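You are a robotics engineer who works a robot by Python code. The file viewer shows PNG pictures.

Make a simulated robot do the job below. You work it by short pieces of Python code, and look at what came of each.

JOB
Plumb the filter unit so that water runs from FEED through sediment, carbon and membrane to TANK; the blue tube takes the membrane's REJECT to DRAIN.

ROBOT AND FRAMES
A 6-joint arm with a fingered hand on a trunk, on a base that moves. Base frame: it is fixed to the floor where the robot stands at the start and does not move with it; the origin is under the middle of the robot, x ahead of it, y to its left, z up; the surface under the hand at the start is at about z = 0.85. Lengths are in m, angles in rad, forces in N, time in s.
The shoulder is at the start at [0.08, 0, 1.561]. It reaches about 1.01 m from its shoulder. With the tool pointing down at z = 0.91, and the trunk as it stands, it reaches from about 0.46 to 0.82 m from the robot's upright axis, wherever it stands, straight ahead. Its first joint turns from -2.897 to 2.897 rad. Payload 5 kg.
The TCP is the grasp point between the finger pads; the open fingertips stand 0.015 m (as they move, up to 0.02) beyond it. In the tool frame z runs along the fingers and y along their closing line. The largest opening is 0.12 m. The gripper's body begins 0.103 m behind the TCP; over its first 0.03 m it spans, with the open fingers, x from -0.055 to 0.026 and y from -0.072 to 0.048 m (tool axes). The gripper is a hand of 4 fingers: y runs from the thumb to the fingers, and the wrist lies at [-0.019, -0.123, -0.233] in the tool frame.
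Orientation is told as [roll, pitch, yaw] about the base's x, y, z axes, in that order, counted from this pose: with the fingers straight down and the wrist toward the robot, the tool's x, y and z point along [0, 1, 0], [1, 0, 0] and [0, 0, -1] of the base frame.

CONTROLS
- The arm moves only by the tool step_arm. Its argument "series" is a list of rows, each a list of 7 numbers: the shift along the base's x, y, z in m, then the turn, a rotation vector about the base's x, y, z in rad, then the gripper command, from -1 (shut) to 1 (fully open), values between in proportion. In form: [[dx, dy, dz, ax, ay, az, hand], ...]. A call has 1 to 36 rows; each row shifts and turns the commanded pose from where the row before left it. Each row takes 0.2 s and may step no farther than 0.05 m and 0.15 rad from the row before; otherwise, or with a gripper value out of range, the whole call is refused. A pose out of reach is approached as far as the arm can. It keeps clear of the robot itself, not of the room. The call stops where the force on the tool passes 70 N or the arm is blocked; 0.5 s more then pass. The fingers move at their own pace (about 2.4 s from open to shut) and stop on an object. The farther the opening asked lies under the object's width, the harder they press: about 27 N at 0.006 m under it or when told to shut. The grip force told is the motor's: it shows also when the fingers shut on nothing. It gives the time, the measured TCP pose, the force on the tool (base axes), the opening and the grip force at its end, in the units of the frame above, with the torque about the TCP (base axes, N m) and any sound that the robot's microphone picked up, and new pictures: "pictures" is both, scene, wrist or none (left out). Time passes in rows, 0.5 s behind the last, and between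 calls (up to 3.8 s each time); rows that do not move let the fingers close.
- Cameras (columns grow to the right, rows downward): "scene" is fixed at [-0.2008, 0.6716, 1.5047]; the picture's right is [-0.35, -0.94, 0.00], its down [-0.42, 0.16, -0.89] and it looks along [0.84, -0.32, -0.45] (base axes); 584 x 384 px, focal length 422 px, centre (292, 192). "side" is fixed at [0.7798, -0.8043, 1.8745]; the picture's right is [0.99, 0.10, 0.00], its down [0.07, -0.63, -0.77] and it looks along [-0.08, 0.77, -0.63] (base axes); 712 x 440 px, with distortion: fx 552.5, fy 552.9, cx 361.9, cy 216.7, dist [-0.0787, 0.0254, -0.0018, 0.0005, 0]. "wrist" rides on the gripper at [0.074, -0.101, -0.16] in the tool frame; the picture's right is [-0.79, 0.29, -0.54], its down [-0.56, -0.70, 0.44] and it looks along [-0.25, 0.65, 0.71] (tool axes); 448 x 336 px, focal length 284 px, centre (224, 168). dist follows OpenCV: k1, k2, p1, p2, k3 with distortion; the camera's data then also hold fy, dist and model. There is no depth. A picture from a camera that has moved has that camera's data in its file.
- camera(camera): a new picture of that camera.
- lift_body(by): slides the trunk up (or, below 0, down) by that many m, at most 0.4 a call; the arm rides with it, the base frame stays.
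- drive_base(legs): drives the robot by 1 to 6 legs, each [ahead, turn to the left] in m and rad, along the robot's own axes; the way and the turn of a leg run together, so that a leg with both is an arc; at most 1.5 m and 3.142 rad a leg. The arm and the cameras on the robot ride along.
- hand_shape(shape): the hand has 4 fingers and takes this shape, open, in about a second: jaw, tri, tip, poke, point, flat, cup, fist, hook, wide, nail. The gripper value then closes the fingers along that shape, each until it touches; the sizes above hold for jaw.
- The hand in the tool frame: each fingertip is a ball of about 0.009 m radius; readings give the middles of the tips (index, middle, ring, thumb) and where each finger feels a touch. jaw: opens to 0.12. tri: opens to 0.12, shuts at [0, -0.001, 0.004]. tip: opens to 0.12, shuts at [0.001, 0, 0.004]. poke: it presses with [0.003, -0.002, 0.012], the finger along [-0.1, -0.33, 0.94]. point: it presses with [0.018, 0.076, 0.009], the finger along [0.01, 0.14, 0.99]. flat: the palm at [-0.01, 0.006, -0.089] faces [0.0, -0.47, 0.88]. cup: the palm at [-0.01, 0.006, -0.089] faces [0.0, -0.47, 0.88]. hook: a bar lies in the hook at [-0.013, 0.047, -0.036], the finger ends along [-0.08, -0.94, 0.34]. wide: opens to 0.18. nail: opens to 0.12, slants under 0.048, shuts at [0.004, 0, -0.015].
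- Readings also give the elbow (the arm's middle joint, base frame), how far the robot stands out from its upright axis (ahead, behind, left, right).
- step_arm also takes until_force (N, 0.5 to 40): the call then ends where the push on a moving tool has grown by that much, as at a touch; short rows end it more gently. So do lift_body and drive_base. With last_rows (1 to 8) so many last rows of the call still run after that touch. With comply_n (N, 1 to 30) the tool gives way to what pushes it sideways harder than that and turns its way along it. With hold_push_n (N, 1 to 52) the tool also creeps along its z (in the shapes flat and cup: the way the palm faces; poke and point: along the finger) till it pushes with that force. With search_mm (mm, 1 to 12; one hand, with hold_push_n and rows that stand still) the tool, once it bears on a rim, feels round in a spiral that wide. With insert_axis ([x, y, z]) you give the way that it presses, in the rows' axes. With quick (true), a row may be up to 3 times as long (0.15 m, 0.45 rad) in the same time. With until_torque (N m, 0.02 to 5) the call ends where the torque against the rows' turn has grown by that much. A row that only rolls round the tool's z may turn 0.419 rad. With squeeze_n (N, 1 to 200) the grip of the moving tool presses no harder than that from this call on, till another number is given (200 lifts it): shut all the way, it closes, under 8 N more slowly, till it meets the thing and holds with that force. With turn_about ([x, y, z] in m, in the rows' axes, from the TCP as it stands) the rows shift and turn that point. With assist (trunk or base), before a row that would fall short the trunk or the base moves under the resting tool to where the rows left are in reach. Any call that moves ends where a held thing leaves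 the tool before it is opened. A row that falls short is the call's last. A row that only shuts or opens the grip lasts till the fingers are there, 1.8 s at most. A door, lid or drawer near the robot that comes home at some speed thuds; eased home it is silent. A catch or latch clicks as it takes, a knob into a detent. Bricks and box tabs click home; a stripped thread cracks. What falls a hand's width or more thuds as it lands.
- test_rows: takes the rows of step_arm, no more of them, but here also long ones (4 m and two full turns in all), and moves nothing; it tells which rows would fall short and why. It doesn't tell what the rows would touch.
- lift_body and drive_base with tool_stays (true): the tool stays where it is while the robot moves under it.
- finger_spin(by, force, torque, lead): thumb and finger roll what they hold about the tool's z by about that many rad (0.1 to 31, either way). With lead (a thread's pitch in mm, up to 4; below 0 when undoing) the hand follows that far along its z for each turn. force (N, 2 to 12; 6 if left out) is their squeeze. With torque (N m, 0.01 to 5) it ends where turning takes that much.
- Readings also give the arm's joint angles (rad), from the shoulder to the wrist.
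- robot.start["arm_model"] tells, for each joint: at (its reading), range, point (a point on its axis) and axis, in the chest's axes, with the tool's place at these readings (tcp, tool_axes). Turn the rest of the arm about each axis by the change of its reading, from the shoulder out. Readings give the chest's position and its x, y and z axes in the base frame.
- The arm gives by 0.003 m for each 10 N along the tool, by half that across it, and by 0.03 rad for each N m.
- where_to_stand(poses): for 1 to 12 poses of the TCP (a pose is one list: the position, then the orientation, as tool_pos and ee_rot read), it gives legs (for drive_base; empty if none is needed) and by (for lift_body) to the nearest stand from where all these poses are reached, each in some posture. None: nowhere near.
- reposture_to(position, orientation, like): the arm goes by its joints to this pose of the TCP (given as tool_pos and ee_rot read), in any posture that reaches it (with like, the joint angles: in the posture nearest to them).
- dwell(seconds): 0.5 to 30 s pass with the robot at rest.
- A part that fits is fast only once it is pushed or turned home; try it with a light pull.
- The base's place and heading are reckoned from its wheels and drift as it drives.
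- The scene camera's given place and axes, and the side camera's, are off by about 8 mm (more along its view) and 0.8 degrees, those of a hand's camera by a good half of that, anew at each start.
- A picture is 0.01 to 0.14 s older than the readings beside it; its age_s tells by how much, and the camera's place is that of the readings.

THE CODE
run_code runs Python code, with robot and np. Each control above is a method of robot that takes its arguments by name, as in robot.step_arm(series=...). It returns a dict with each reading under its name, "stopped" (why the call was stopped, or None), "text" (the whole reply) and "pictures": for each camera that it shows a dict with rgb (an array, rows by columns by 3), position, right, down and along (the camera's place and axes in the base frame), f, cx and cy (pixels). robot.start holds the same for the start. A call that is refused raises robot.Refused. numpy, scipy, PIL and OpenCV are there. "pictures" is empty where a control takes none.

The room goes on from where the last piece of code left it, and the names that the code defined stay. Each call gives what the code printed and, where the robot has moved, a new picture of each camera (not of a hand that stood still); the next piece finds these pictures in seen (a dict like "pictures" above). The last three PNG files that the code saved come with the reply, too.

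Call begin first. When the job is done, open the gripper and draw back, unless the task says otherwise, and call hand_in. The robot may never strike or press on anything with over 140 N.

Request:
begin()

```text
The code runs in /workdir/runs/start0.
time: 0.0
tool_pos: [0.5353, 0.2622, 1.2411]
ee_rot: [0.0, -0.002, -0.002]
wrist_force: [0.5, -0.6, 0.1]
torque: [0.03, 0.0, 0.01]
width: 0.1197
gripper_force: 0.1
shape: jaw
fingertips: [[0.0077, 0.068, 0.0038], [-0.0144, 0.069, 0.0048], [-0.0361, 0.0699, 0.0007], [0.0006, -0.0687, 0.0024]]
joint angles: [-0.632, 0.419, 0.0, 2.175, -0.405, -2.011, 0.347]
elbow: [0.2401, 0.1195, 1.2074]
trunk travel left (down, up): [-0.84, 0.0]
robot x, y, heading: [-0.0003, -0.0021, -0.002]
stands out: [0.627, 0.296, 0.353, 0.338]
chest position: [0.0005, -0.0005, 1.5608]
chest axes: [[1.0, 0.0, -0.0001], [0.0, 1.0, -0.0001], [0.0001, 0.0001, 1.0]]
at 0 s; pictures: scene, wrist, side
```

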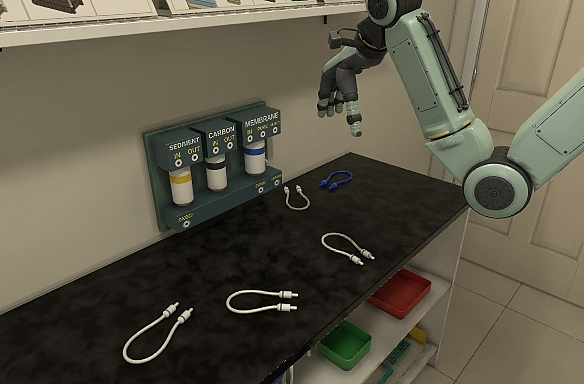

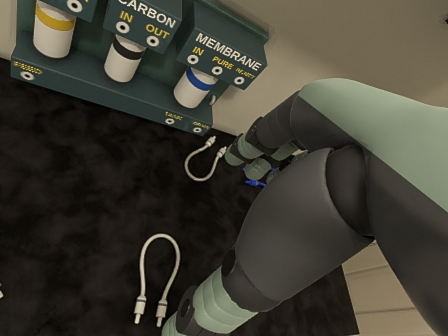

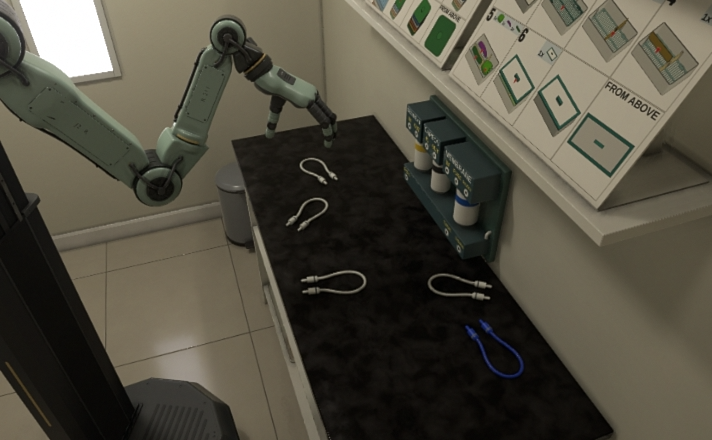

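```python
import numpy as np, cv2
from PIL import Image
s=robot.start
for k,v in s.items():
    if k not in('pictures','text'): print(k,v)
for k,p in s['pictures'].items():
    print(k,{a:b for a,b in p.items() if a!='rgb'})
def crop(p,box,sc,name):
    im=Image.fromarray(p['rgb'] if isinstance(p,dict) else p).crop(box)
    im=im.resize((int(im.width*sc),int(im.height*sc)),Image.BICUBIC); im.save(name)
P=s['pictures']
crop(P['scene'],(130,80,370,240),5,'a.png')
crop(P['wrist'],(0,0,300,200),4,'b.png')
crop(P['side'],(270,80,560,400),3.5,'c.png')
```

```text
stopped None
time 0.0
tool_pos [0.5353, 0.2622, 1.2411]
ee_rot [0.0, -0.002, -0.002]
wrist_force [0.5, -0.6, 0.1]
torque [0.03, 0.0, 0.01]
width 0.1197
gripper_force 0.1
shape jaw
fingertips [[0.0077, 0.068, 0.0038], [-0.0144, 0.069, 0.0048], [-0.0361, 0.0699, 0.0007], [0.0006, -0.0687, 0.0024]]
joint angles [-0.632, 0.419, 0.0, 2.175, -0.405, -2.011, 0.347]
elbow [0.2401, 0.1195, 1.2074]
trunk travel left (down, up) [-0.84, 0.0]
robot x, y, heading [-0.0003, -0.0021, -0.002]
stands out [0.627, 0.296, 0.353, 0.338]
chest position [0.0005, -0.0005, 1.5608]
chest axes [[1.0, 0.0, -0.0001], [0.0, 1.0, -0.0001], [0.0001, 0.0001, 1.0]]
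arm_model {'at': [-0.63163, 0.41818, 0.0, 2.17398, -0.40422, -2.0101, 0.34802], 'range': [[-2.86234, 2.86234], [-1.15192, 2.16421], [0.0, 0.0], [0.03491, 2.56563], [-2.86234, 2.86234], [-2.00713, 2.00713], [-3.00197, 3.00197]], 'point': [[0.0799, -0.0002, 0.1051], [0.0799, -0.0001, 0.0001], [0.1199, 0.0291, -0.1115], [0.2419, 0.1184, -0.3562], [0.3143, 0.1714, -0.2837], [0.4117, 0.2427, -0.0866], [0.454, 0.2427, -0.1424]], 'axis': [[0.0001, 0.0001, -1.0], [0.5905, -0.807, 0.0], [0.0, 0.0, 0.0], [0.5905, -0.807, 0.0], [0.4214, 0.3083, 0.8528], [0.2722, -0.9401, 0.2053], [0.6037, 0.0007, -0.7972]], 'slides': [False, False, False, False, False, False, False], 'tcp': [0.5352, 0.2623, -0.3193], 'tool_axes': [[-0.0003, 1.0, 0.0006], [1.0, 0.0003, 0.0024], [0.0024, 0.0006, -1.0]]}
scene {'position': array([-0.2008,  0.6716,  1.5047]), 'right': array([-0.3544, -0.9351,  0.    ]), 'down': array([-0.4175,  0.1583, -0.8948]), 'along': array([ 0.8367, -0.3171, -0.4465]), 'f': 422.0, 'cx': 292.0, 'cy': 192.0, 'age_s': 0.06}
wrist {'position': array([0.4341, 0.3361, 1.4024]), 'right': array([ 0.2874, -0.79  ,  0.5417]), 'down': array([-0.6986, -0.5597, -0.4456]), 'along': array([ 0.6552, -0.2504, -0.7127]), 'f': 284.3, 'cx': 224.0, 'cy': 168.0, 'age_s': 0.037}
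side {'position': array([ 0.7798, -0.8043,  1.8745]), 'right': array([0.9946, 0.1036, 0.    ]), 'down': array([ 0.0656, -0.6303, -0.7736]), 'along': array([-0.0801,  0.7695, -0.6337]), 'f': 552.5, 'cx': 361.9, 'cy': 216.7, 'fy': 552.9, 'dist': array([-0.0787,  0.0254, -0.0018,  0.0005,  0.    ]), 'model': 'radial', 'age_s': 0.098}
at 0 s; pictures: a.png, b.png, c.png
```

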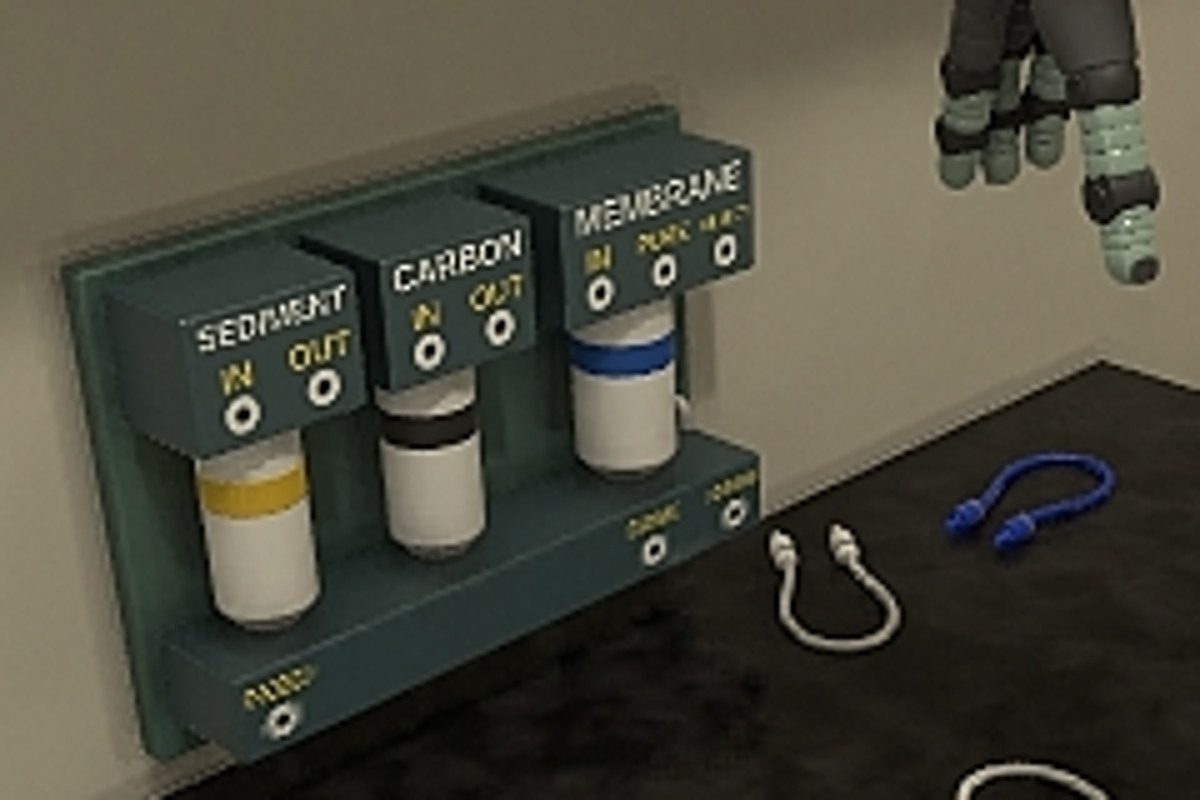

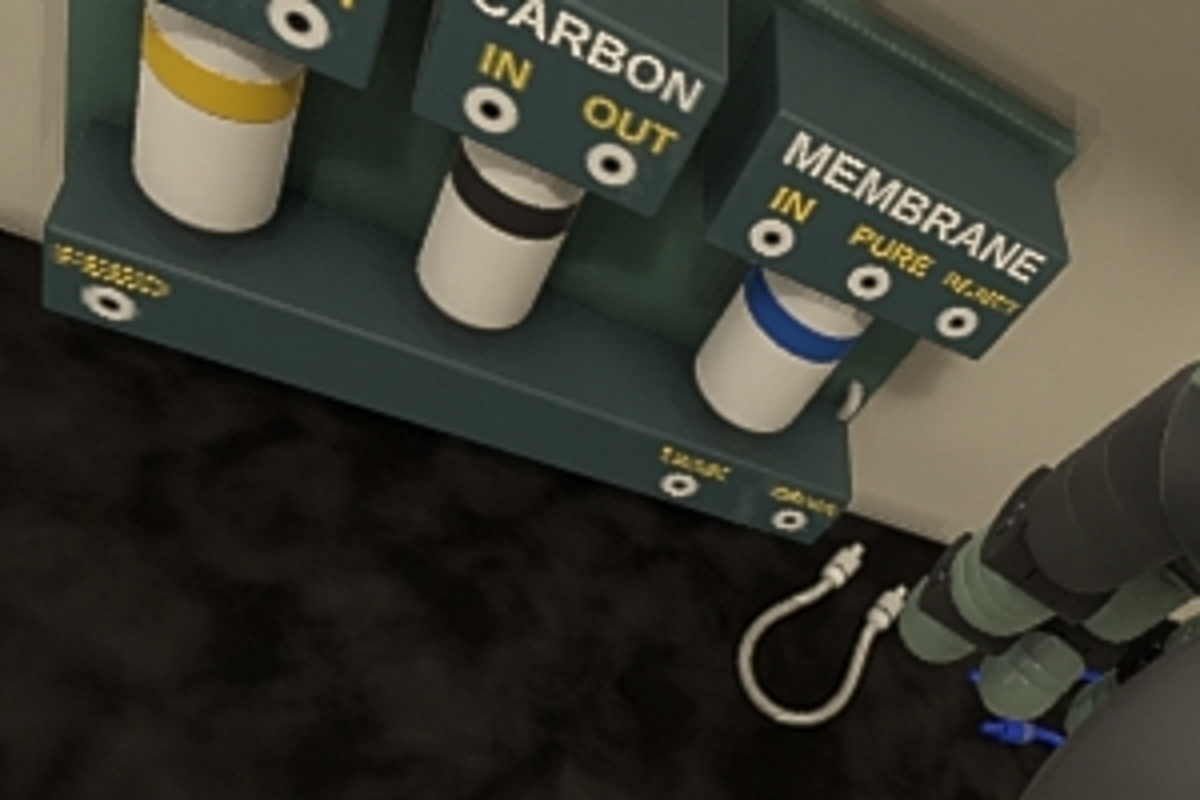

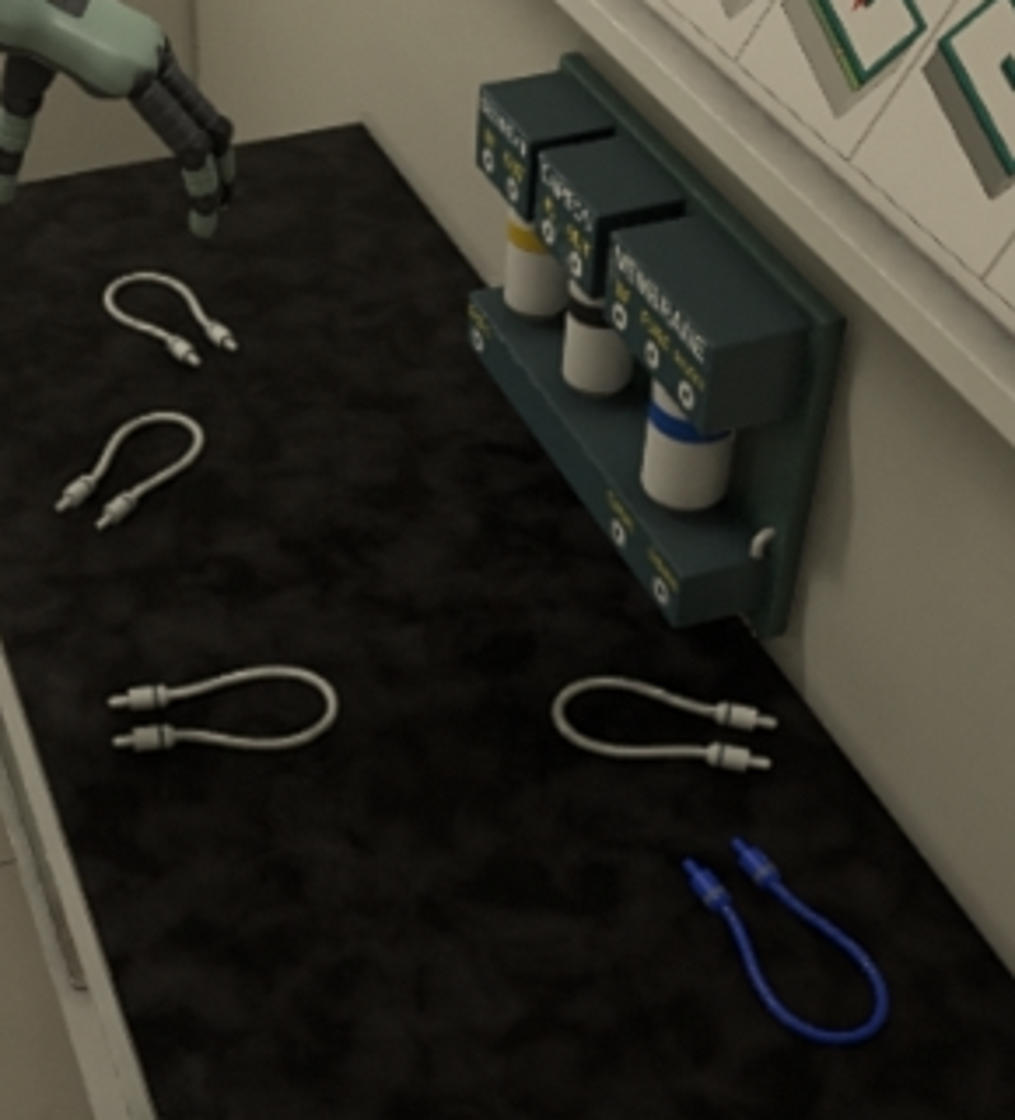

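```python
from scipy.spatial.transform import Rotation as Rot
from scipy.optimize import least_squares
np.set_printoptions(precision=4,suppress=True,linewidth=160)
def ray(p,uv):
    u,v=uv
    if 'dist' in p and p.get('dist') is not None:
        K=np.array([[p['f'],0,p['cx']],[0,p['fy'],p['cy']],[0,0,1.]])
        x,y=cv2.undistortPoints(np.array([[[u,v]]],float),K,np.array(p['dist']))[0,0]
    else: x,y=(u-p['cx'])/p['f'],(v-p['cy'])/p['f']
    d=np.array(p['along'])+x*np.array(p['right'])+y*np.array(p['down'])
    return np.array(p['position']),d/np.linalg.norm(d)
def proj(p,X):
    X=np.atleast_2d(X)-p['position']
    c=np.c_[X@p['right'],X@p['down'],X@p['along']]
    x=c[:,0]/c[:,2];y=c[:,1]/c[:,2]
    if p.get('dist') is not None:
        k1,k2,p1,p2,k3=p['dist'];r2=x*x+y*y;g=1+k1*r2+k2*r2*r2+k3*r2**3
        x,y=x*g+2*p1*x*y+p2*(r2+2*x*x),y*g+p1*(r2+2*y*y)+2*p2*x*y
    return np.c_[p['cx']+p['f']*x,p['cy']+p.get('fy',p['f'])*y].squeeze()
def tri(obs):
    A=np.zeros((3,3));b=np.zeros(3)
    for p,uv in obs:
        o,d=ray(p,uv);M=np.eye(3)-np.outer(d,d);A+=M;b+=M@o
    X=np.linalg.solve(A,b)
    return X,[np.round(proj(p,X)-uv,1).tolist() for p,uv in obs]
def onz(p,uv,z):
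    o,d=ray(p,uv);return o+d*(z-o[2])/d[2]
P0=P
sc={'FEED':(283,720),'SIN':(242,414),'SOUT':(324,387),'CIN':(428,352),'COUT':(499,327),'MIN':(600,293),'PURE':(664,270),'REJ':(725,250),'TANK':(654,550),'DRAIN':(734,513)}
wr={'FEED':(108,302),'SOUT':(298,22),'CIN':(490,109),'COUT':(610,164),'MIN':(771,238),'PURE':(868,283),'REJ':(957,322),'TANK':(678,485),'DRAIN':(789,519)}
sd={'FEED':(477,340),'SIN':(488,161),'SOUT':(512,189),'CIN':(548,232),'COUT':(575,265),'MIN':(620,317),'PURE':(652,354),'REJ':(686,394),'TANK':(617,533),'DRAIN':(661,590)}
OBS0={}
for k in sc:
    o=[(P['scene'],np.array(sc[k])/5+[130,80]-.5),(P['side'],np.array(sd[k])/3.5+[270,80]-.5)]
    if k in wr:o.append((P['wrist'],np.array(wr[k])/4-.5))
    OBS0[k]=o
    print(k,*tri(o))
for n,a,b in [('t1a',(177,304),(337,180)),('t1b',(191,309),(326,184)),('t2a',(297,296),(287,225)),('t2b',(296,308),(298,230)),('t3a',(374,258),(301,281)),('t3b',(362,264),(303,291)),('t4a',(286,187),(491,286)),('t4b',(297,185),(490,298)),('ba',(320,187),(481,320)),('bb',(330,190),(466,326))]:
    print(n,*tri([(P['scene'],np.array(a)),(P['side'],np.array(b))]))
```

```text
FEED [0.7803 0.5821 0.9229] [[5.4, 5.3], [3.8, -5.5], [-1.4, -0.0]]
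SIN [0.7768 0.5859 1.0974] [[4.7, 6.2], [2.7, -6.0]]
SOUT [0.8001 0.5392 1.0986] [[5.9, 5.1], [3.8, -5.6], [-4.1, -1.0]]
CIN [0.8297 0.4791 1.0983] [[6.1, 5.0], [4.1, -5.9], [-4.0, -1.5]]
COUT [0.8505 0.4355 1.0986] [[6.3, 5.2], [4.2, -6.2], [-3.6, -1.7]]
MIN [0.8826 0.3693 1.0989] [[6.4, 5.0], [4.3, -6.3], [-3.2, -2.4]]
PURE [0.9038 0.3241 1.0997] [[6.6, 5.1], [4.3, -6.4], [-3.0, -3.0]]
REJ [0.9256 0.279  1.1001] [[6.7, 4.9], [4.4, -6.6], [-3.1, -3.0]]
TANK [0.898  0.338  0.9234] [[6.2, 5.3], [4.5, -6.3], [-1.3, -2.0]]
DRAIN [0.9292 0.2749 0.9242] [[6.3, 5.1], [4.5, -6.3], [-1.3, -2.4]]
t1a [0.5603 0.6419 0.8506] [[6.2, 6.2], [3.6, -4.9]]
t1b [0.5298 0.6148 0.8525] [[6.7, 6.6], [4.0, -5.1]]
t2a [0.4605 0.3863 0.871 ] [[9.8, 7.9], [7.0, -6.6]]
t2b [0.4784 0.3932 0.8352] [[4.7, 3.9], [3.5, -3.2]]
t3a [0.5372 0.157  0.8735] [[5.3, 3.6], [4.9, -3.9]]
t3b [0.549  0.1681 0.8399] [[9.9, 6.7], [9.0, -7.5]]
t4a [1.0196 0.2152 0.8566] [[4.3, 4.5], [5.0, -6.8]]
t4b [1.0154 0.1743 0.8578] [[4.8, 4.8], [5.7, -7.5]]
ba [0.9882 0.1007 0.8526] [[4.3, 4.1], [5.4, -6.7]]
bb [0.952  0.0785 0.8535] [[4.7, 4.2], [5.8, -6.9]]
at 0 s; pictures: none, as the robot has not moved
```

```python
R0=np.array([[0,1,0],[1,0,0],[0,0,-1.]]).T
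def Rof(e): return Rot.from_euler('xyz',e).as_matrix()@R0
def eof(R): return Rot.from_matrix(R@R0.T).as_euler('xyz')
last=robot.start
def upd(r):
    global last
    last=r; return r
def show(r=None,extra=()):
    r=r or last
    print('t',r['time'],'pos',r['tool_pos'],'rot',r['ee_rot'],'F',r['wrist_force'],'T',r.get('torque'),'w',r['width'],'gf',r['gripper_force'],'stop',r['stopped'])
    for k in extra: print('  ',k,r.get(k))
for sh in ['tri','tip']:
    r=upd(robot.hand_shape(shape=sh)); print(sh,r['fingertips'])
    r=upd(robot.step_arm(series=[[0,0,0,0,0,0,-0.72]]*2,pictures='both')); print(r['text'])
    Image.fromarray(np.hstack([cv2.resize(r['pictures']['wrist']['rgb'],(896,672)),cv2.resize(r['pictures']['scene']['rgb'][0:168,280:420],(560,672),interpolation=cv2.INTER_CUBIC)])).save(sh+'.png')
```

```text
tri [[0.0117, 0.0673, 0.0035], [-0.0115, 0.0696, 0.0053], [-0.0325, -0.0078, -0.0629], [0.0004, -0.0697, 0.0017]]
time: 3.5
tool_pos: [0.5353, 0.2621, 1.2411]
ee_rot: [0.0, -0.002, -0.002]
wrist_force: [0.6, 0.0, -0.1]
mean force: [0.02, 0.1, -0.24]
torque: [0.03, 0.0, 0.0]
width: 0.0157
gripper_force: 0.1
shape: tri
fingertips: [[0.0104, 0.0156, 0.0044], [-0.0119, 0.017, 0.0039], [-0.033, -0.0081, -0.0663], [-0.0002, -0.0148, 0.0012]]
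joint angles: [-0.632, 0.419, 0.0, 2.175, -0.405, -2.011, 0.347]
elbow: [0.2401, 0.1195, 1.2074]
joints allow a turn about the tool's z of: [0.0, -1.047]
trunk travel left (down, up): [-0.84, 0.0]
robot x, y, heading: [-0.0003, -0.0021, -0.002]
stands out: [0.6, 0.296, 0.353, 0.338]
chest position: [0.0005, -0.0005, 1.5608]
chest axes: [[1.0, 0.0, 0.0], [0.0, 1.0, -0.0001], [0.0, 0.0001, 1.0]]
tip [[0.0015, 0.0658, 0.0033], [-0.0117, -0.005, -0.0498], [-0.033, -0.0081, -0.0663], [-0.0001, -0.0682, 0.0016]]
time: 7.1
tool_pos: [0.5353, 0.2622, 1.2411]
ee_rot: [0.0, -0.002, -0.002]
wrist_force: [0.0, -0.4, -0.2]
mean force: [0.08, 0.05, 0.03]
torque: [0.02, 0.01, 0.01]
width: 0.0157
gripper_force: 0.0
shape: tip
fingertips: [[0.0015, 0.0171, 0.0048], [-0.0124, -0.0044, -0.0544], [-0.0328, -0.0077, -0.0647], [0.0003, -0.0182, 0.0033]]
joint angles: [-0.632, 0.419, 0.0, 2.175, -0.405, -2.011, 0.347]
elbow: [0.2401, 0.1195, 1.2074]
joints allow a turn about the tool's z of: [0.0, -1.047]
trunk travel left (down, up): [-0.84, 0.0]
robot x, y, heading: [-0.0003, -0.0021, -0.002]
stands out: [0.586, 0.296, 0.353, 0.338]
chest position: [0.0005, -0.0005, 1.5608]
chest axes: [[1.0, 0.0, 0.0], [0.0, 1.0, -0.0001], [0.0, 0.0001, 1.0]]
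at 7 s; pictures: scene, wrist, side, tri.png, tip.png
```

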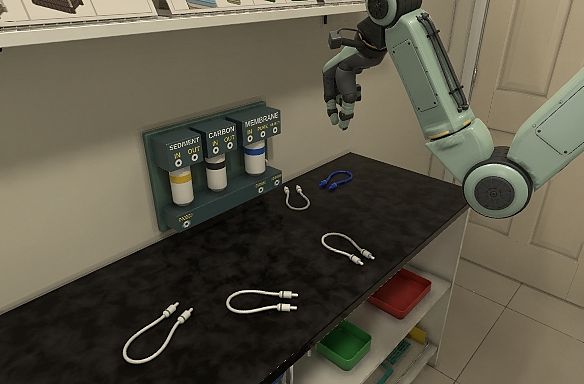

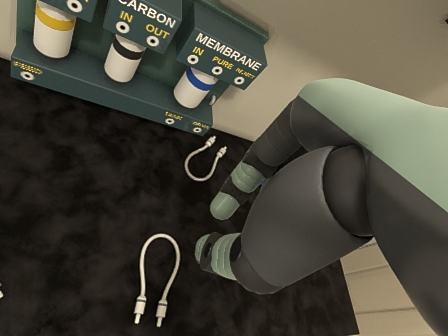

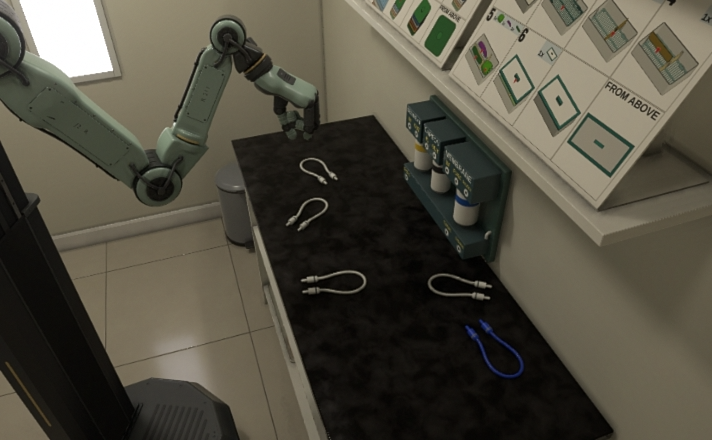

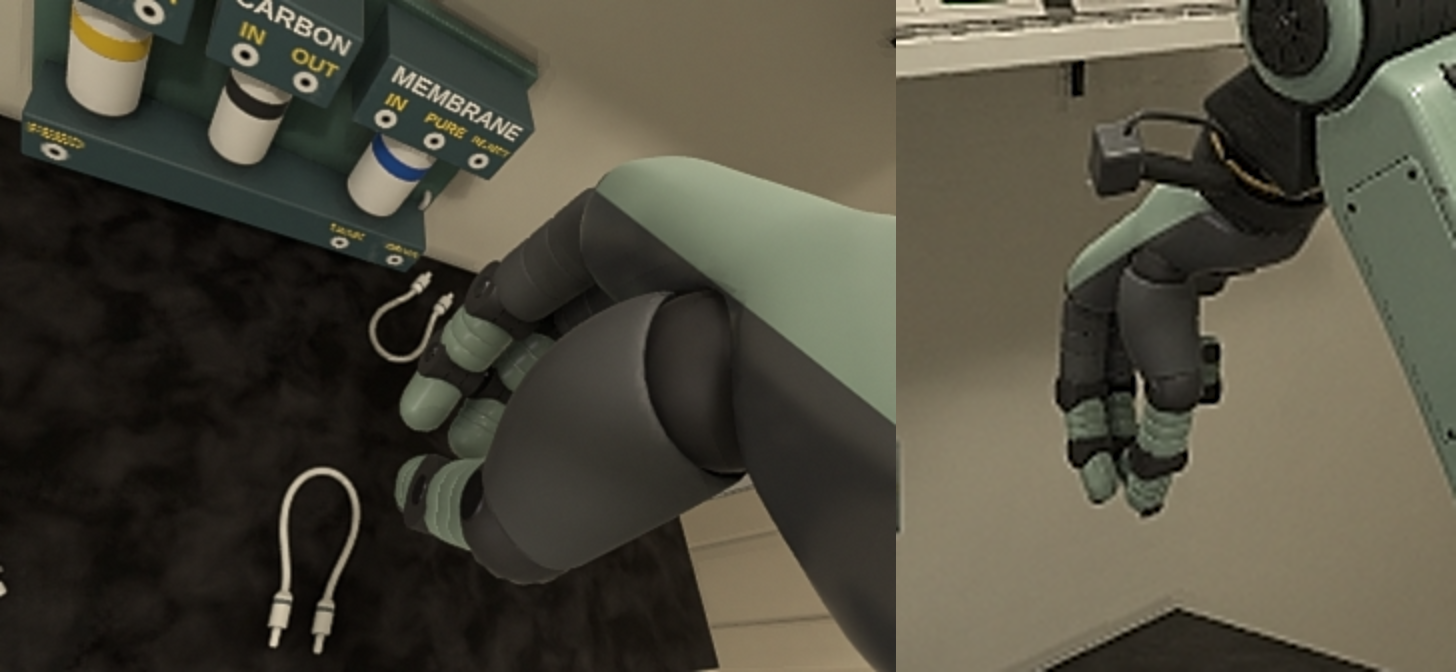

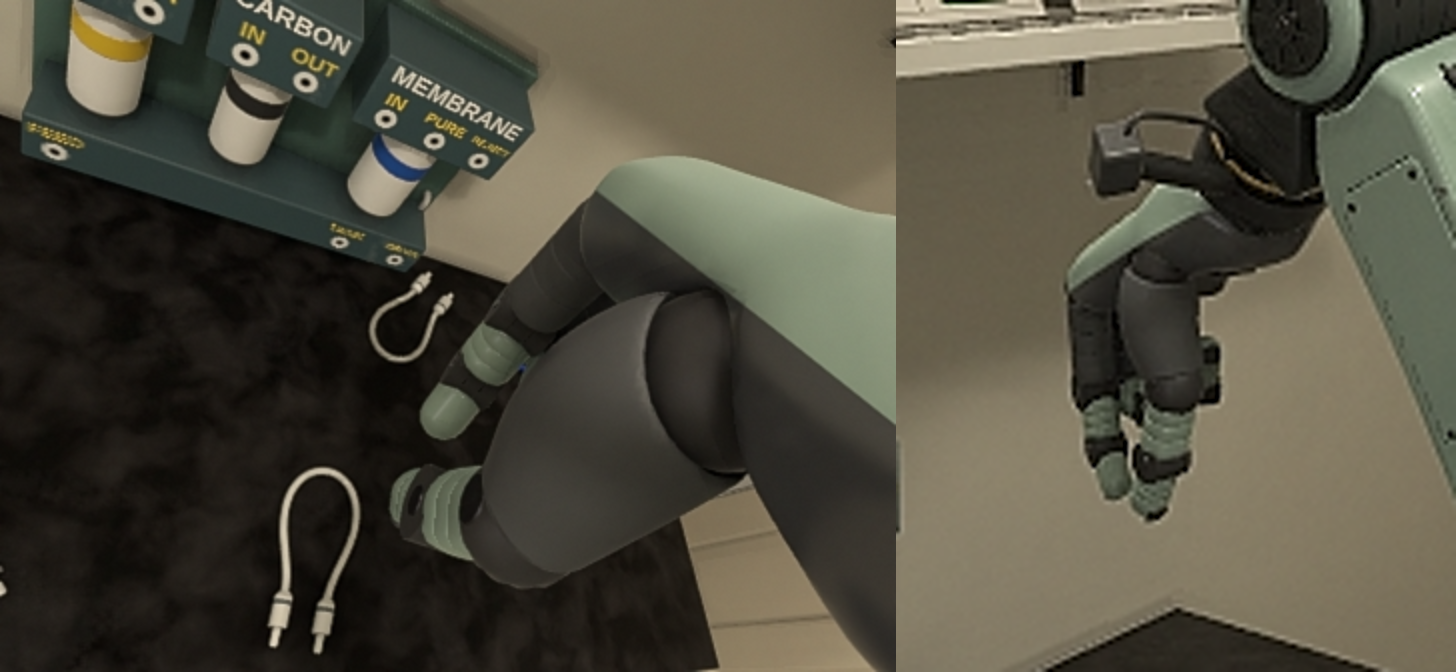

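```python
AM=robot.start['arm_model']
q_at=np.array(AM['at']);PT=np.array(AM['point']);AX=np.array(AM['axis']);RG=np.array(AM['range'])
TCP0=np.array(AM['tcp']);TA=np.array(AM['tool_axes']).T
ACT=[0,1,3,4,5,6]
def fk(q,allp=False):
    R=np.eye(3);t=np.zeros(3);pts=[]
    for i in range(7):
        pts.append(R@PT[i]+t)
        if i==2: continue
        a=AX[i]/np.linalg.norm(AX[i]);Ri=cv2.Rodrigues(a*(q[i]-q_at[i]))[0]
        t=t+R@(PT[i]-Ri@PT[i]);R=R@Ri
    if allp: return R@TCP0+t,R@TA,np.array(pts)
    return R@TCP0+t,R@TA
def Rz(a): return Rot.from_rotvec([0,0,a]).as_matrix()
WT=TA.T@(PT[5]-TCP0)
print('wrist in tool',WT,'last axis',TA.T@AX[6])
# straight reference
for q in ([0,0,0,0,0,0,0],):
    print(fk(np.array(q,float),True))
print(np.linalg.norm(PT[3]-PT[1]),np.linalg.norm(PT[5]-PT[3]))
# shelf edge etc
for n,a,b in [('counter far corner',(351,153),None)]:
    print(onz(P0['scene'],a,0.85))
for uv in [(232,141),(374,116),(613,432),(327,439),(270,290)]:
    print(uv,onz(P0['side'],uv,0.85))
for uv in [(470,204),(260,383),(0,315)]:
    print(uv,onz(P0['scene'],uv,0.85))
crop(P0['side'],(330,0,712,260),3,'a.png')
crop(P0['scene'],(0,0,400,100),3,'b.png')
```

```text
wrist in tool [-0.0194 -0.1229 -0.233 ] last axis [0.     0.6018 0.7986]
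(array([ 0.038 ,  0.0194, -1.0069]), array([[-0.0001,  0.7987, -0.6017],
       [ 1.    ,  0.    , -0.0001],
       [-0.0001, -0.6017, -0.7987]]), array([[ 0.0799, -0.0002,  0.1051],
       [ 0.08  , -0.0001,  0.0001],
       [ 0.0799, -0.0002, -0.122 ],
       [ 0.1187, -0.0001, -0.407 ],
       [ 0.08  , -0.0001, -0.5157],
       [ 0.08  , -0.    , -0.7468],
       [ 0.08  , -0.0001, -0.8168]]))
0.40894491071536765 0.3420039327259264
[ 1.2852 -0.1606  0.85  ]
(232, 141) [0.1497 0.8116 0.85  ]
(374, 116) [0.6337 1.04   0.85  ]
(613, 432) [ 1.2255 -0.1909  0.85  ]
(327, 439) [ 0.6534 -0.2588  0.85  ]
(270, 290) [0.4495 0.1249 0.85  ]
(470, 204) [ 0.7361 -0.3092  0.85  ]
(260, 383) [0.3179 0.5374 0.85  ]
(0, 315) [0.688  1.0197 0.85  ]
at 7 s; pictures: a.png, b.png
```

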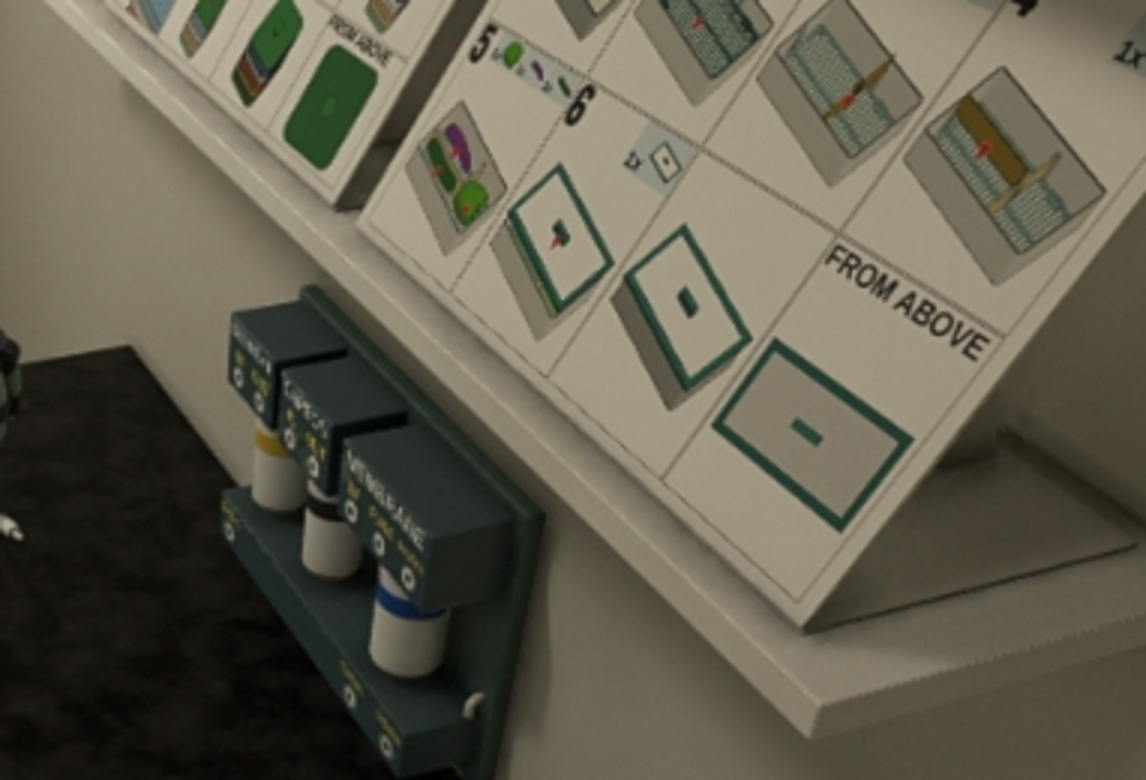

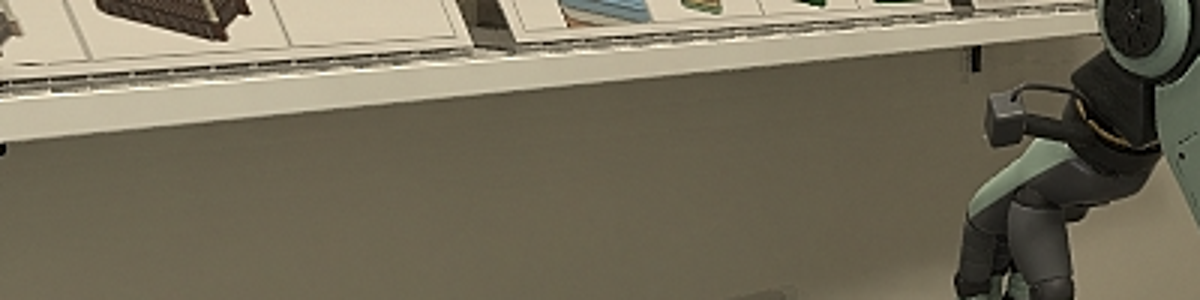

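```python
def plane(p,a,b):
    o,d1=ray(p,a);_,d2=ray(p,b);n=np.cross(d1,d2);n/=np.linalg.norm(n);return n,n@o
n1,c1=plane(P0['scene'],(0,47),(366,11))
HD=np.radians(25.8);N=np.array([np.cos(HD),np.sin(HD),0]);T=np.array([-N[1],N[0],0]);Z=np.array([0,0,1.])
W=np.c_[N,T,Z]
for uv in [(602,246),(345,0)]:
    o,d=ray(P0['side'],uv);X=o+d*(c1-n1@o)/(n1@d);print('shelf',X,X@W)
for X in ([0.1497,0.8116,.85],[0.6534,-0.2588,.85],[0.7361,-0.3092,.85],[0.3179,0.5374,.85],[1.2255,-0.1909,.85],[0.688,1.0197,.85]): print(np.array(X)@W)
def ik(pos,R,base=(0,0,0),h=1.5608,q0=None,all=False):
    # analytic-ish: numeric from several seeds
    Rb=Rz(base[2]);p=Rb.T@(np.array(pos)-[base[0],base[1],h]);Rt=Rb.T@R
    w=p+Rt@WT-PT[1]
    L1,L2=0.408945,0.342004
    d=np.linalg.norm(w)
    if d>L1+L2-0.002: return [] if all else None
    a1=np.arctan2(0.0387,0.407);a2=np.arctan2(0.0387,0.3398)
    bend=np.pi-np.arccos(np.clip((L1**2+L2**2-d*d)/(2*L1*L2),-1,1))
    q4=bend+a1+a2
    q2=np.arctan2(np.hypot(w[0],w[1]),-w[2])-np.arccos(np.clip((L1**2+d*d-L2**2)/(2*L1*d),-1,1))-a1
    q1=-np.arctan2(w[1],w[0])
    q=np.array([q1,q2,0,q4,0,0,0.])
    _,Rn=fk(q)
    # wrist axes at zero wrist angles
    A=[]
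    for i in (4,5,6):
        qq=q.copy();qq[i]=0.5;A.append(Rot.from_matrix(fk(qq)[1]@Rn.T).as_rotvec()/0.5)
    B=np.c_[np.cross(A[1],A[0]),A[1],A[0]];sg=np.sign(A[0]@A[2])
    e=Rot.from_matrix(B.T@Rt@Rn.T@B).as_euler('ZYZ')
    wrap=lambda a:(a+np.pi)%(2*np.pi)-np.pi
    S=[]
    for e5,e6,e7 in (e,(e[0]+np.pi,-e[1],e[2]+np.pi)):
        qq=q.copy();qq[4:]=wrap(e5),e6,wrap(sg*e7);S.append(qq)
    if all: return S
    if q0 is None: q0=np.array(last['joint angles'])
    return min(S,key=lambda s:np.abs(s-q0).sum())
def margin(q): return min(np.minimum(q-RG[:,0],RG[:,1]-q)[ACT])
print(ik(last['tool_pos'],Rof(last['ee_rot']),all=True),last['joint angles'])
def Rg(head,lean,roll=0,pitch=0):
    # plug heading (base, rad), lean about closing line, roll about plug axis, pitch of plug (down +)
    c,s=np.cos(lean),np.sin(lean)
    Rl=np.array([[c,0,s],[0,-1,0],[s,0,-c]]).T
    return Rz(head)@Rot.from_rotvec([0,pitch,0]).as_matrix()@Rot.from_rotvec([roll,0,0]).as_matrix()@Rl
D=np.radians
for bx in (0,0.1):
  base=(bx*N[0],bx*N[1],HD)
  for h in (1.56,1.4):
    print('base',bx,'h',h)
    for nm,pos,hd in [('FEED',(.77,.575,.92),26),('SIN',(.77,.575,1.1),26),('REJ',(.91,.27,1.1),26),('DRAIN',(.91,.27,.92),26),('t1',(.54,.63,.86),-50),('t2',(.47,.39,.86),240),('t3',(.55,.16,.86),186),('t4',(1.0,.19,.86),0),('blue',(.97,.08,.86),108)]:
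        S=ik(pos,Rg(D(hd),D(35)),base,h,all=True)
        print(nm,[(np.round(q[ACT],2).tolist(),round(margin(q),2)) for q in S])
```

```text
shelf [ 1.0117 -0.3037  1.4415] [ 0.7787 -0.7137  1.4415]
shelf [0.5945 0.5706 1.4311] [0.7836 0.255  1.4311]
[0.488  0.6655 0.85  ]
[ 0.4756 -0.5174  0.85  ]
[ 0.5282 -0.5988  0.85  ]
[0.5201 0.3455 0.85  ]
[ 1.0203 -0.7052  0.85  ]
[1.0632 0.6186 0.85  ]
[array([-0.6322,  0.418 ,  0.    ,  2.1728,  2.7356,  2.01  , -2.792 ]), array([-0.6322,  0.418 ,  0.    ,  2.1728, -0.406 , -2.01  ,  0.3496])] [-0.632, 0.419, 0.0, 2.175, -0.405, -2.011, 0.347]
base 0 h 1.56
FEED []
SIN []
REJ []
DRAIN []
t1 []
t2 []
t3 []
t4 []
blue []
base 0 h 1.4
FEED []
SIN []
REJ [([0.04, 1.04, 0.81, 2.49, 1.27, -1.4], np.float64(0.37)), ([0.04, 1.04, 0.81, -0.65, -1.27, 1.74], np.float64(0.73))]
DRAIN []
t1 []
t2 []
t3 [([0.42, 0.77, 0.63, -2.48, 1.97, 1.79], np.float64(0.04)), ([0.42, 0.77, 0.63, 0.66, -1.97, -1.36], np.float64(0.04))]
t4 []
blue []
base 0.1 h 1.56
FEED []
SIN [([-0.46, 0.93, 0.55, 2.28, 1.37, -0.77], np.float64(0.51)), ([-0.46, 0.93, 0.55, -0.86, -1.37, 2.37], np.float64(0.51))]
REJ [([0.05, 0.62, 1.15, 2.48, 1.21, -1.36], np.float64(0.38)), ([0.05, 0.62, 1.15, -0.66, -1.21, 1.78], np.float64(0.79))]
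DRAIN []
t1 []
t2 []
t3 []
t4 []
blue []
base 0.1 h 1.4
FEED [([-0.46, 0.98, 0.38, 2.26, 1.29, -0.68], np.float64(0.34)), ([-0.46, 0.98, 0.38, -0.88, -1.29, 2.47], np.float64(0.34))]
SIN [([-0.46, 0.95, 0.98, 2.3, 1.67, -1.11], np.float64(0.34)), ([-0.46, 0.95, 0.98, -0.84, -1.67, 2.03], np.float64(0.34))]
REJ [([0.05, 0.74, 1.42, 2.53, 1.52, -1.59], np.float64(0.34)), ([0.05, 0.74, 1.42, -0.62, -1.52, 1.55], np.float64(0.49))]
DRAIN [([0.05, 0.61, 1.1, 2.46, 1.17, -1.32], np.float64(0.4)), ([0.05, 0.61, 1.1, -0.68, -1.17, 1.82], np.float64(0.84))]
t1 []
t2 [([-0.21, 0.67, 0.82, -2.64, 2.21, 1.54], np.float64(-0.2)), ([-0.21, 0.67, 0.82, 0.5, -2.21, -1.6], np.float64(-0.2))]
t3 [([0.5, 0.44, 1.22, -2.42, 2.21, 1.91], np.float64(-0.21)), ([0.5, 0.44, 1.22, 0.72, -2.21, -1.23], np.float64(-0.21))]
t4 []
blue []
at 7 s; pictures: none, as the robot has not moved
```

```python
r=upd(robot.drive_base(legs=[[0,0.452]]));show(extra=['robot x, y, heading','stands out','chest position'])
r=upd(robot.drive_base(legs=[[0.14,0]]));show(extra=['robot x, y, heading','stands out','chest position','joint angles'])
print({a:b for a,b in r['pictures']['scene'].items() if a!='rgb'})
```

```text
t 9.1 pos [0.3765, 0.4629, 1.2415] rot [0.0, -0.001, 0.433] F [-0.8, -0.3, -0.3] T [-0.02, 0.04, -0.02] w 0.0157 gf 0.0 stop None
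   robot x, y, heading [0.0004, 0.0012, 0.43]
   stands out [0.587, 0.296, 0.353, 0.338]
   chest position [0.0008, -0.0008, 1.5608]
t 10.9 pos [0.503, 0.5227, 1.24] rot [0.0, 0.001, 0.435] F [-0.3, 0.4, -0.4] T [-0.02, 0.02, 0.0] w 0.016 gf 0.0 stop None
   robot x, y, heading [0.119, 0.0631, 0.433]
   stands out [0.588, 0.296, 0.354, 0.338]
   chest position [0.1282, 0.0607, 1.5603]
   joint angles [-0.632, 0.419, 0.0, 2.173, -0.403, -2.009, 0.349]
{'position': array([-0.2008,  0.6716,  1.5047]), 'right': array([-0.3544, -0.9351,  0.    ]), 'down': array([-0.4175,  0.1583, -0.8948]), 'along': array([ 0.8367, -0.3171, -0.4465]), 'f': 422.0, 'cx': 292.0, 'cy': 192.0, 'age_s': 0.098}
at 11 s; pictures: scene, wrist, side
```

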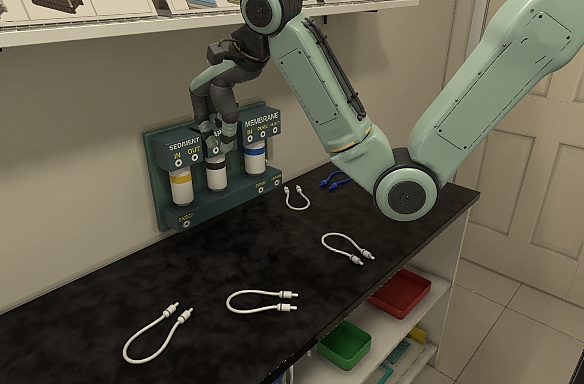

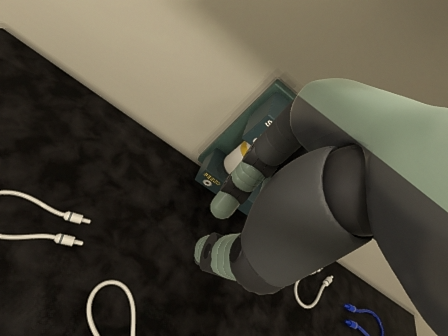

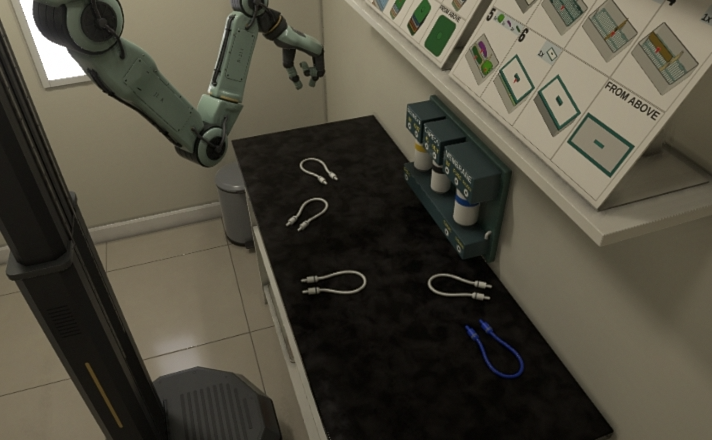

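```python
GR=-0.72
def cur(): return np.array(last['tool_pos']),Rof(last['ee_rot'])
def Wp(n,t,z): return W@np.array([n,t,z])
def basenow():
    c=last['chest position'];a=np.array(last['chest axes'])
    return (c[0],c[1],np.arctan2(a[0][1],a[0][0])),c[2]
def rows_to(p,R,p0,R0_,g,step=0.03,astep=0.1):
    d=np.array(p)-p0;rv=Rot.from_matrix(R@R0_.T).as_rotvec()
    n=max(1,int(np.ceil(max(np.linalg.norm(d)/step,np.linalg.norm(rv)/astep))))
    return [list(d/n)+list(rv/n)+[g] for _ in range(n)]
def checkpath(rows,verbose=True):
    p,R=cur();b,h=basenow();q=np.array(last['joint angles']);worst=9;ok=True;jump=0;wz=[]
    for r in rows:
        p=p+r[:3];R=Rot.from_rotvec(r[3:6]).as_matrix()@R
        qn=ik(p,R,b,h,q)
        if qn is None: ok=False;print('  out of reach at',p@W);break
        jump=max(jump,np.abs(qn-q).max());q=qn;worst=min(worst,margin(q))
        w=(p+R@WT)@W
        if w[0]>0.68 and w[2]>1.36: ok=False;print('  wrist near shelf',w)
    if worst<-0.01 or jump>0.7: ok=False
    if verbose or not ok: print('  path margin %.2f jump %.2f'%(worst,jump),'q',np.round(q[ACT],2))
    return ok
def run(rows,**kw):
    for i in range(0,len(rows),36):
        r=upd(robot.step_arm(series=[list(map(float,x)) for x in rows[i:i+36]],**kw))
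        if r['stopped']: print('STOPPED',r['stopped']);break
    return r
def goto(p=None,R=None,g=None,step=0.03,astep=0.1,force=False,**kw):
    global GR
    p0,Rc=cur()
    if p is None:p=p0
    if R is None:R=Rc
    if g is not None: GR=g
    rows=rows_to(p,R,p0,Rc,GR,step,astep)
    if not checkpath(rows,False) and not force: raise Exception('path not ok')
    r=run(rows,**kw)
    pe,Re=cur();e=np.linalg.norm(pe-p);ea=np.linalg.norm(Rot.from_matrix(R@Re.T).as_rotvec())
    if e>0.002 or ea>0.015: print('  err',np.round((pe-p)@W,4),round(ea,3))
    return r
def snap(c='wrist'):
    r=robot.camera(camera=c);p=dict(r['pictures'][c])
    p['tp'],p['tR']=cur();return p
r=upd(robot.lift_body(by=-0.16));show(extra=['chest position','joint angles'])
goto(Wp(0.72,0.0,1.10),Rg(HD+D(30),D(30)));show(extra=['chest position','joint angles'])
```

```text
t 13.5 pos [0.502, 0.5229, 1.0815] rot [0.0, -0.001, 0.435] F [0.3, -0.4, 0.1] T [0.02, 0.02, 0.0] w 0.016 gf 0.1 stop None
   chest position [0.1255, 0.0595, 1.4004]
   joint angles [-0.632, 0.421, 0.0, 2.173, -0.405, -2.011, 0.347]
  err [-0.0007 -0.002  -0.002 ] 0.007
t 16.4 pos [0.6485, 0.3113, 1.098] rot [0.525, -0.004, -0.602] F [-0.7, 0.2, 0.0] T [-0.03, -0.01, 0.0] w 0.016 gf 0.0 stop None
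   chest position [0.1256, 0.0599, 1.4004]
   joint angles [-0.145, 0.222, 0.0, 2.412, -0.44, -1.887, 1.054]
at 16 s; pictures: scene, wrist, side
```

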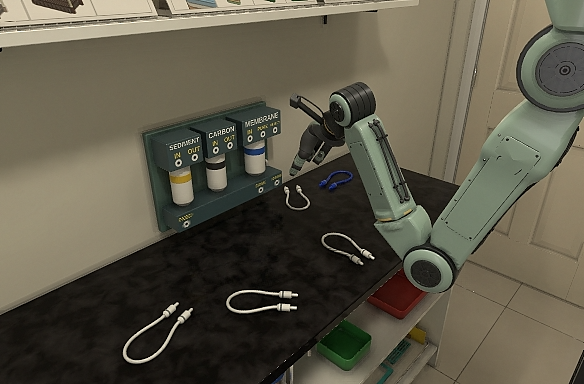

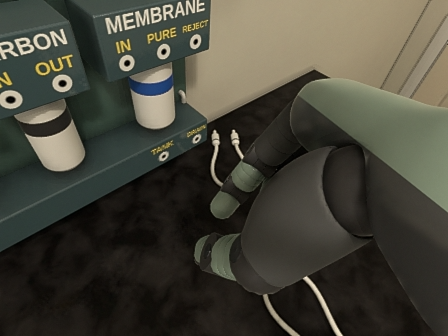

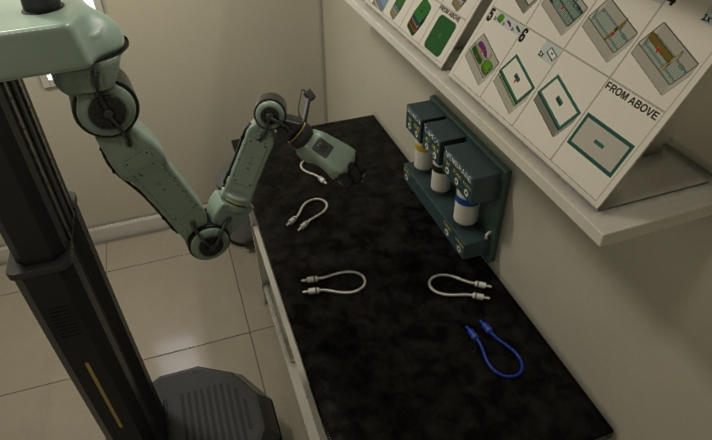

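```python
CAL=[snap()]
poses=[((0.75,0.12,1.10),25,35,0),((0.78,0.22,1.08),10,40,0),((0.82,0.10,1.02),0,35,0),((0.82,-0.08,1.03),0,35,0),((0.83,-0.15,1.10),20,35,-15),((0.78,-0.15,1.05),45,40,-10),((0.80,0.02,1.0),45,30,-20),((0.80,0.05,1.08),20,55,-35),((0.76,0.1,1.02),-10,45,10)]
for pos,hd,ln,ro in poses:
    try:
        goto(Wp(*pos),Rg(HD+D(hd),D(ln),D(ro)))
        upd(robot.dwell(seconds=0.5))
        CAL.append(snap())
    except Exception as e: print(pos,e)
def sheet(ims,cols,name,sc=1):
    ims=[i['rgb'] if isinstance(i,dict) else i for i in ims]
    while len(ims)%cols: ims.append(ims[0]*0)
    im=np.vstack([np.hstack(ims[i:i+cols]) for i in range(0,len(ims),cols)])
    if sc!=1: im=cv2.resize(im,None,fx=sc,fy=sc,interpolation=cv2.INTER_CUBIC)
    Image.fromarray(im).save(name)
sheet(CAL,4,'a.png')
for p in CAL: print(p['tR'].T@(p['position']-p['tp']),p['tR'].T@p['along'],p['tR'].T@p['right'])
```

```text
err [0.     0.0033 0.0004] 0.01
  err [-0.0023  0.0004  0.0019] 0.004
  err [ 0.0005 -0.0026 -0.0001] 0.006
  err [-0.0008  0.0016 -0.0019] 0.004
[ 0.0739 -0.1016 -0.1615] [-0.2526  0.6518  0.7151] [-0.7893  0.2887 -0.5419]
[ 0.0752 -0.1013 -0.1595] [-0.2524  0.653   0.714 ] [-0.7903  0.2866 -0.5415]
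[ 0.0717 -0.101  -0.1606] [-0.2515  0.6527  0.7147] [-0.789   0.2894 -0.542 ]
[ 0.0724 -0.101  -0.159 ] [-0.2512  0.6524  0.715 ] [-0.7887  0.2902 -0.5418]
[ 0.0711 -0.1014 -0.1608] [-0.2517  0.6534  0.7138] [-0.79    0.2872 -0.5416]
[ 0.0743 -0.1014 -0.1594] [-0.2518  0.6544  0.713 ] [-0.7879  0.2892 -0.5436]
[ 0.0746 -0.1021 -0.1607] [-0.2506  0.6531  0.7145] [-0.7894  0.2893 -0.5414]
[ 0.0738 -0.1035 -0.1607] [-0.2521  0.6514  0.7156] [-0.7906  0.2878 -0.5405]
[ 0.0734 -0.1015 -0.1622] [-0.2528  0.654   0.7129] [-0.7895  0.2866 -0.5427]
[ 0.0736 -0.0997 -0.1615] [-0.2527  0.6526  0.7143] [-0.7878  0.2898 -0.5435]
at 35 s; pictures: scene, wrist, side, a.png
```

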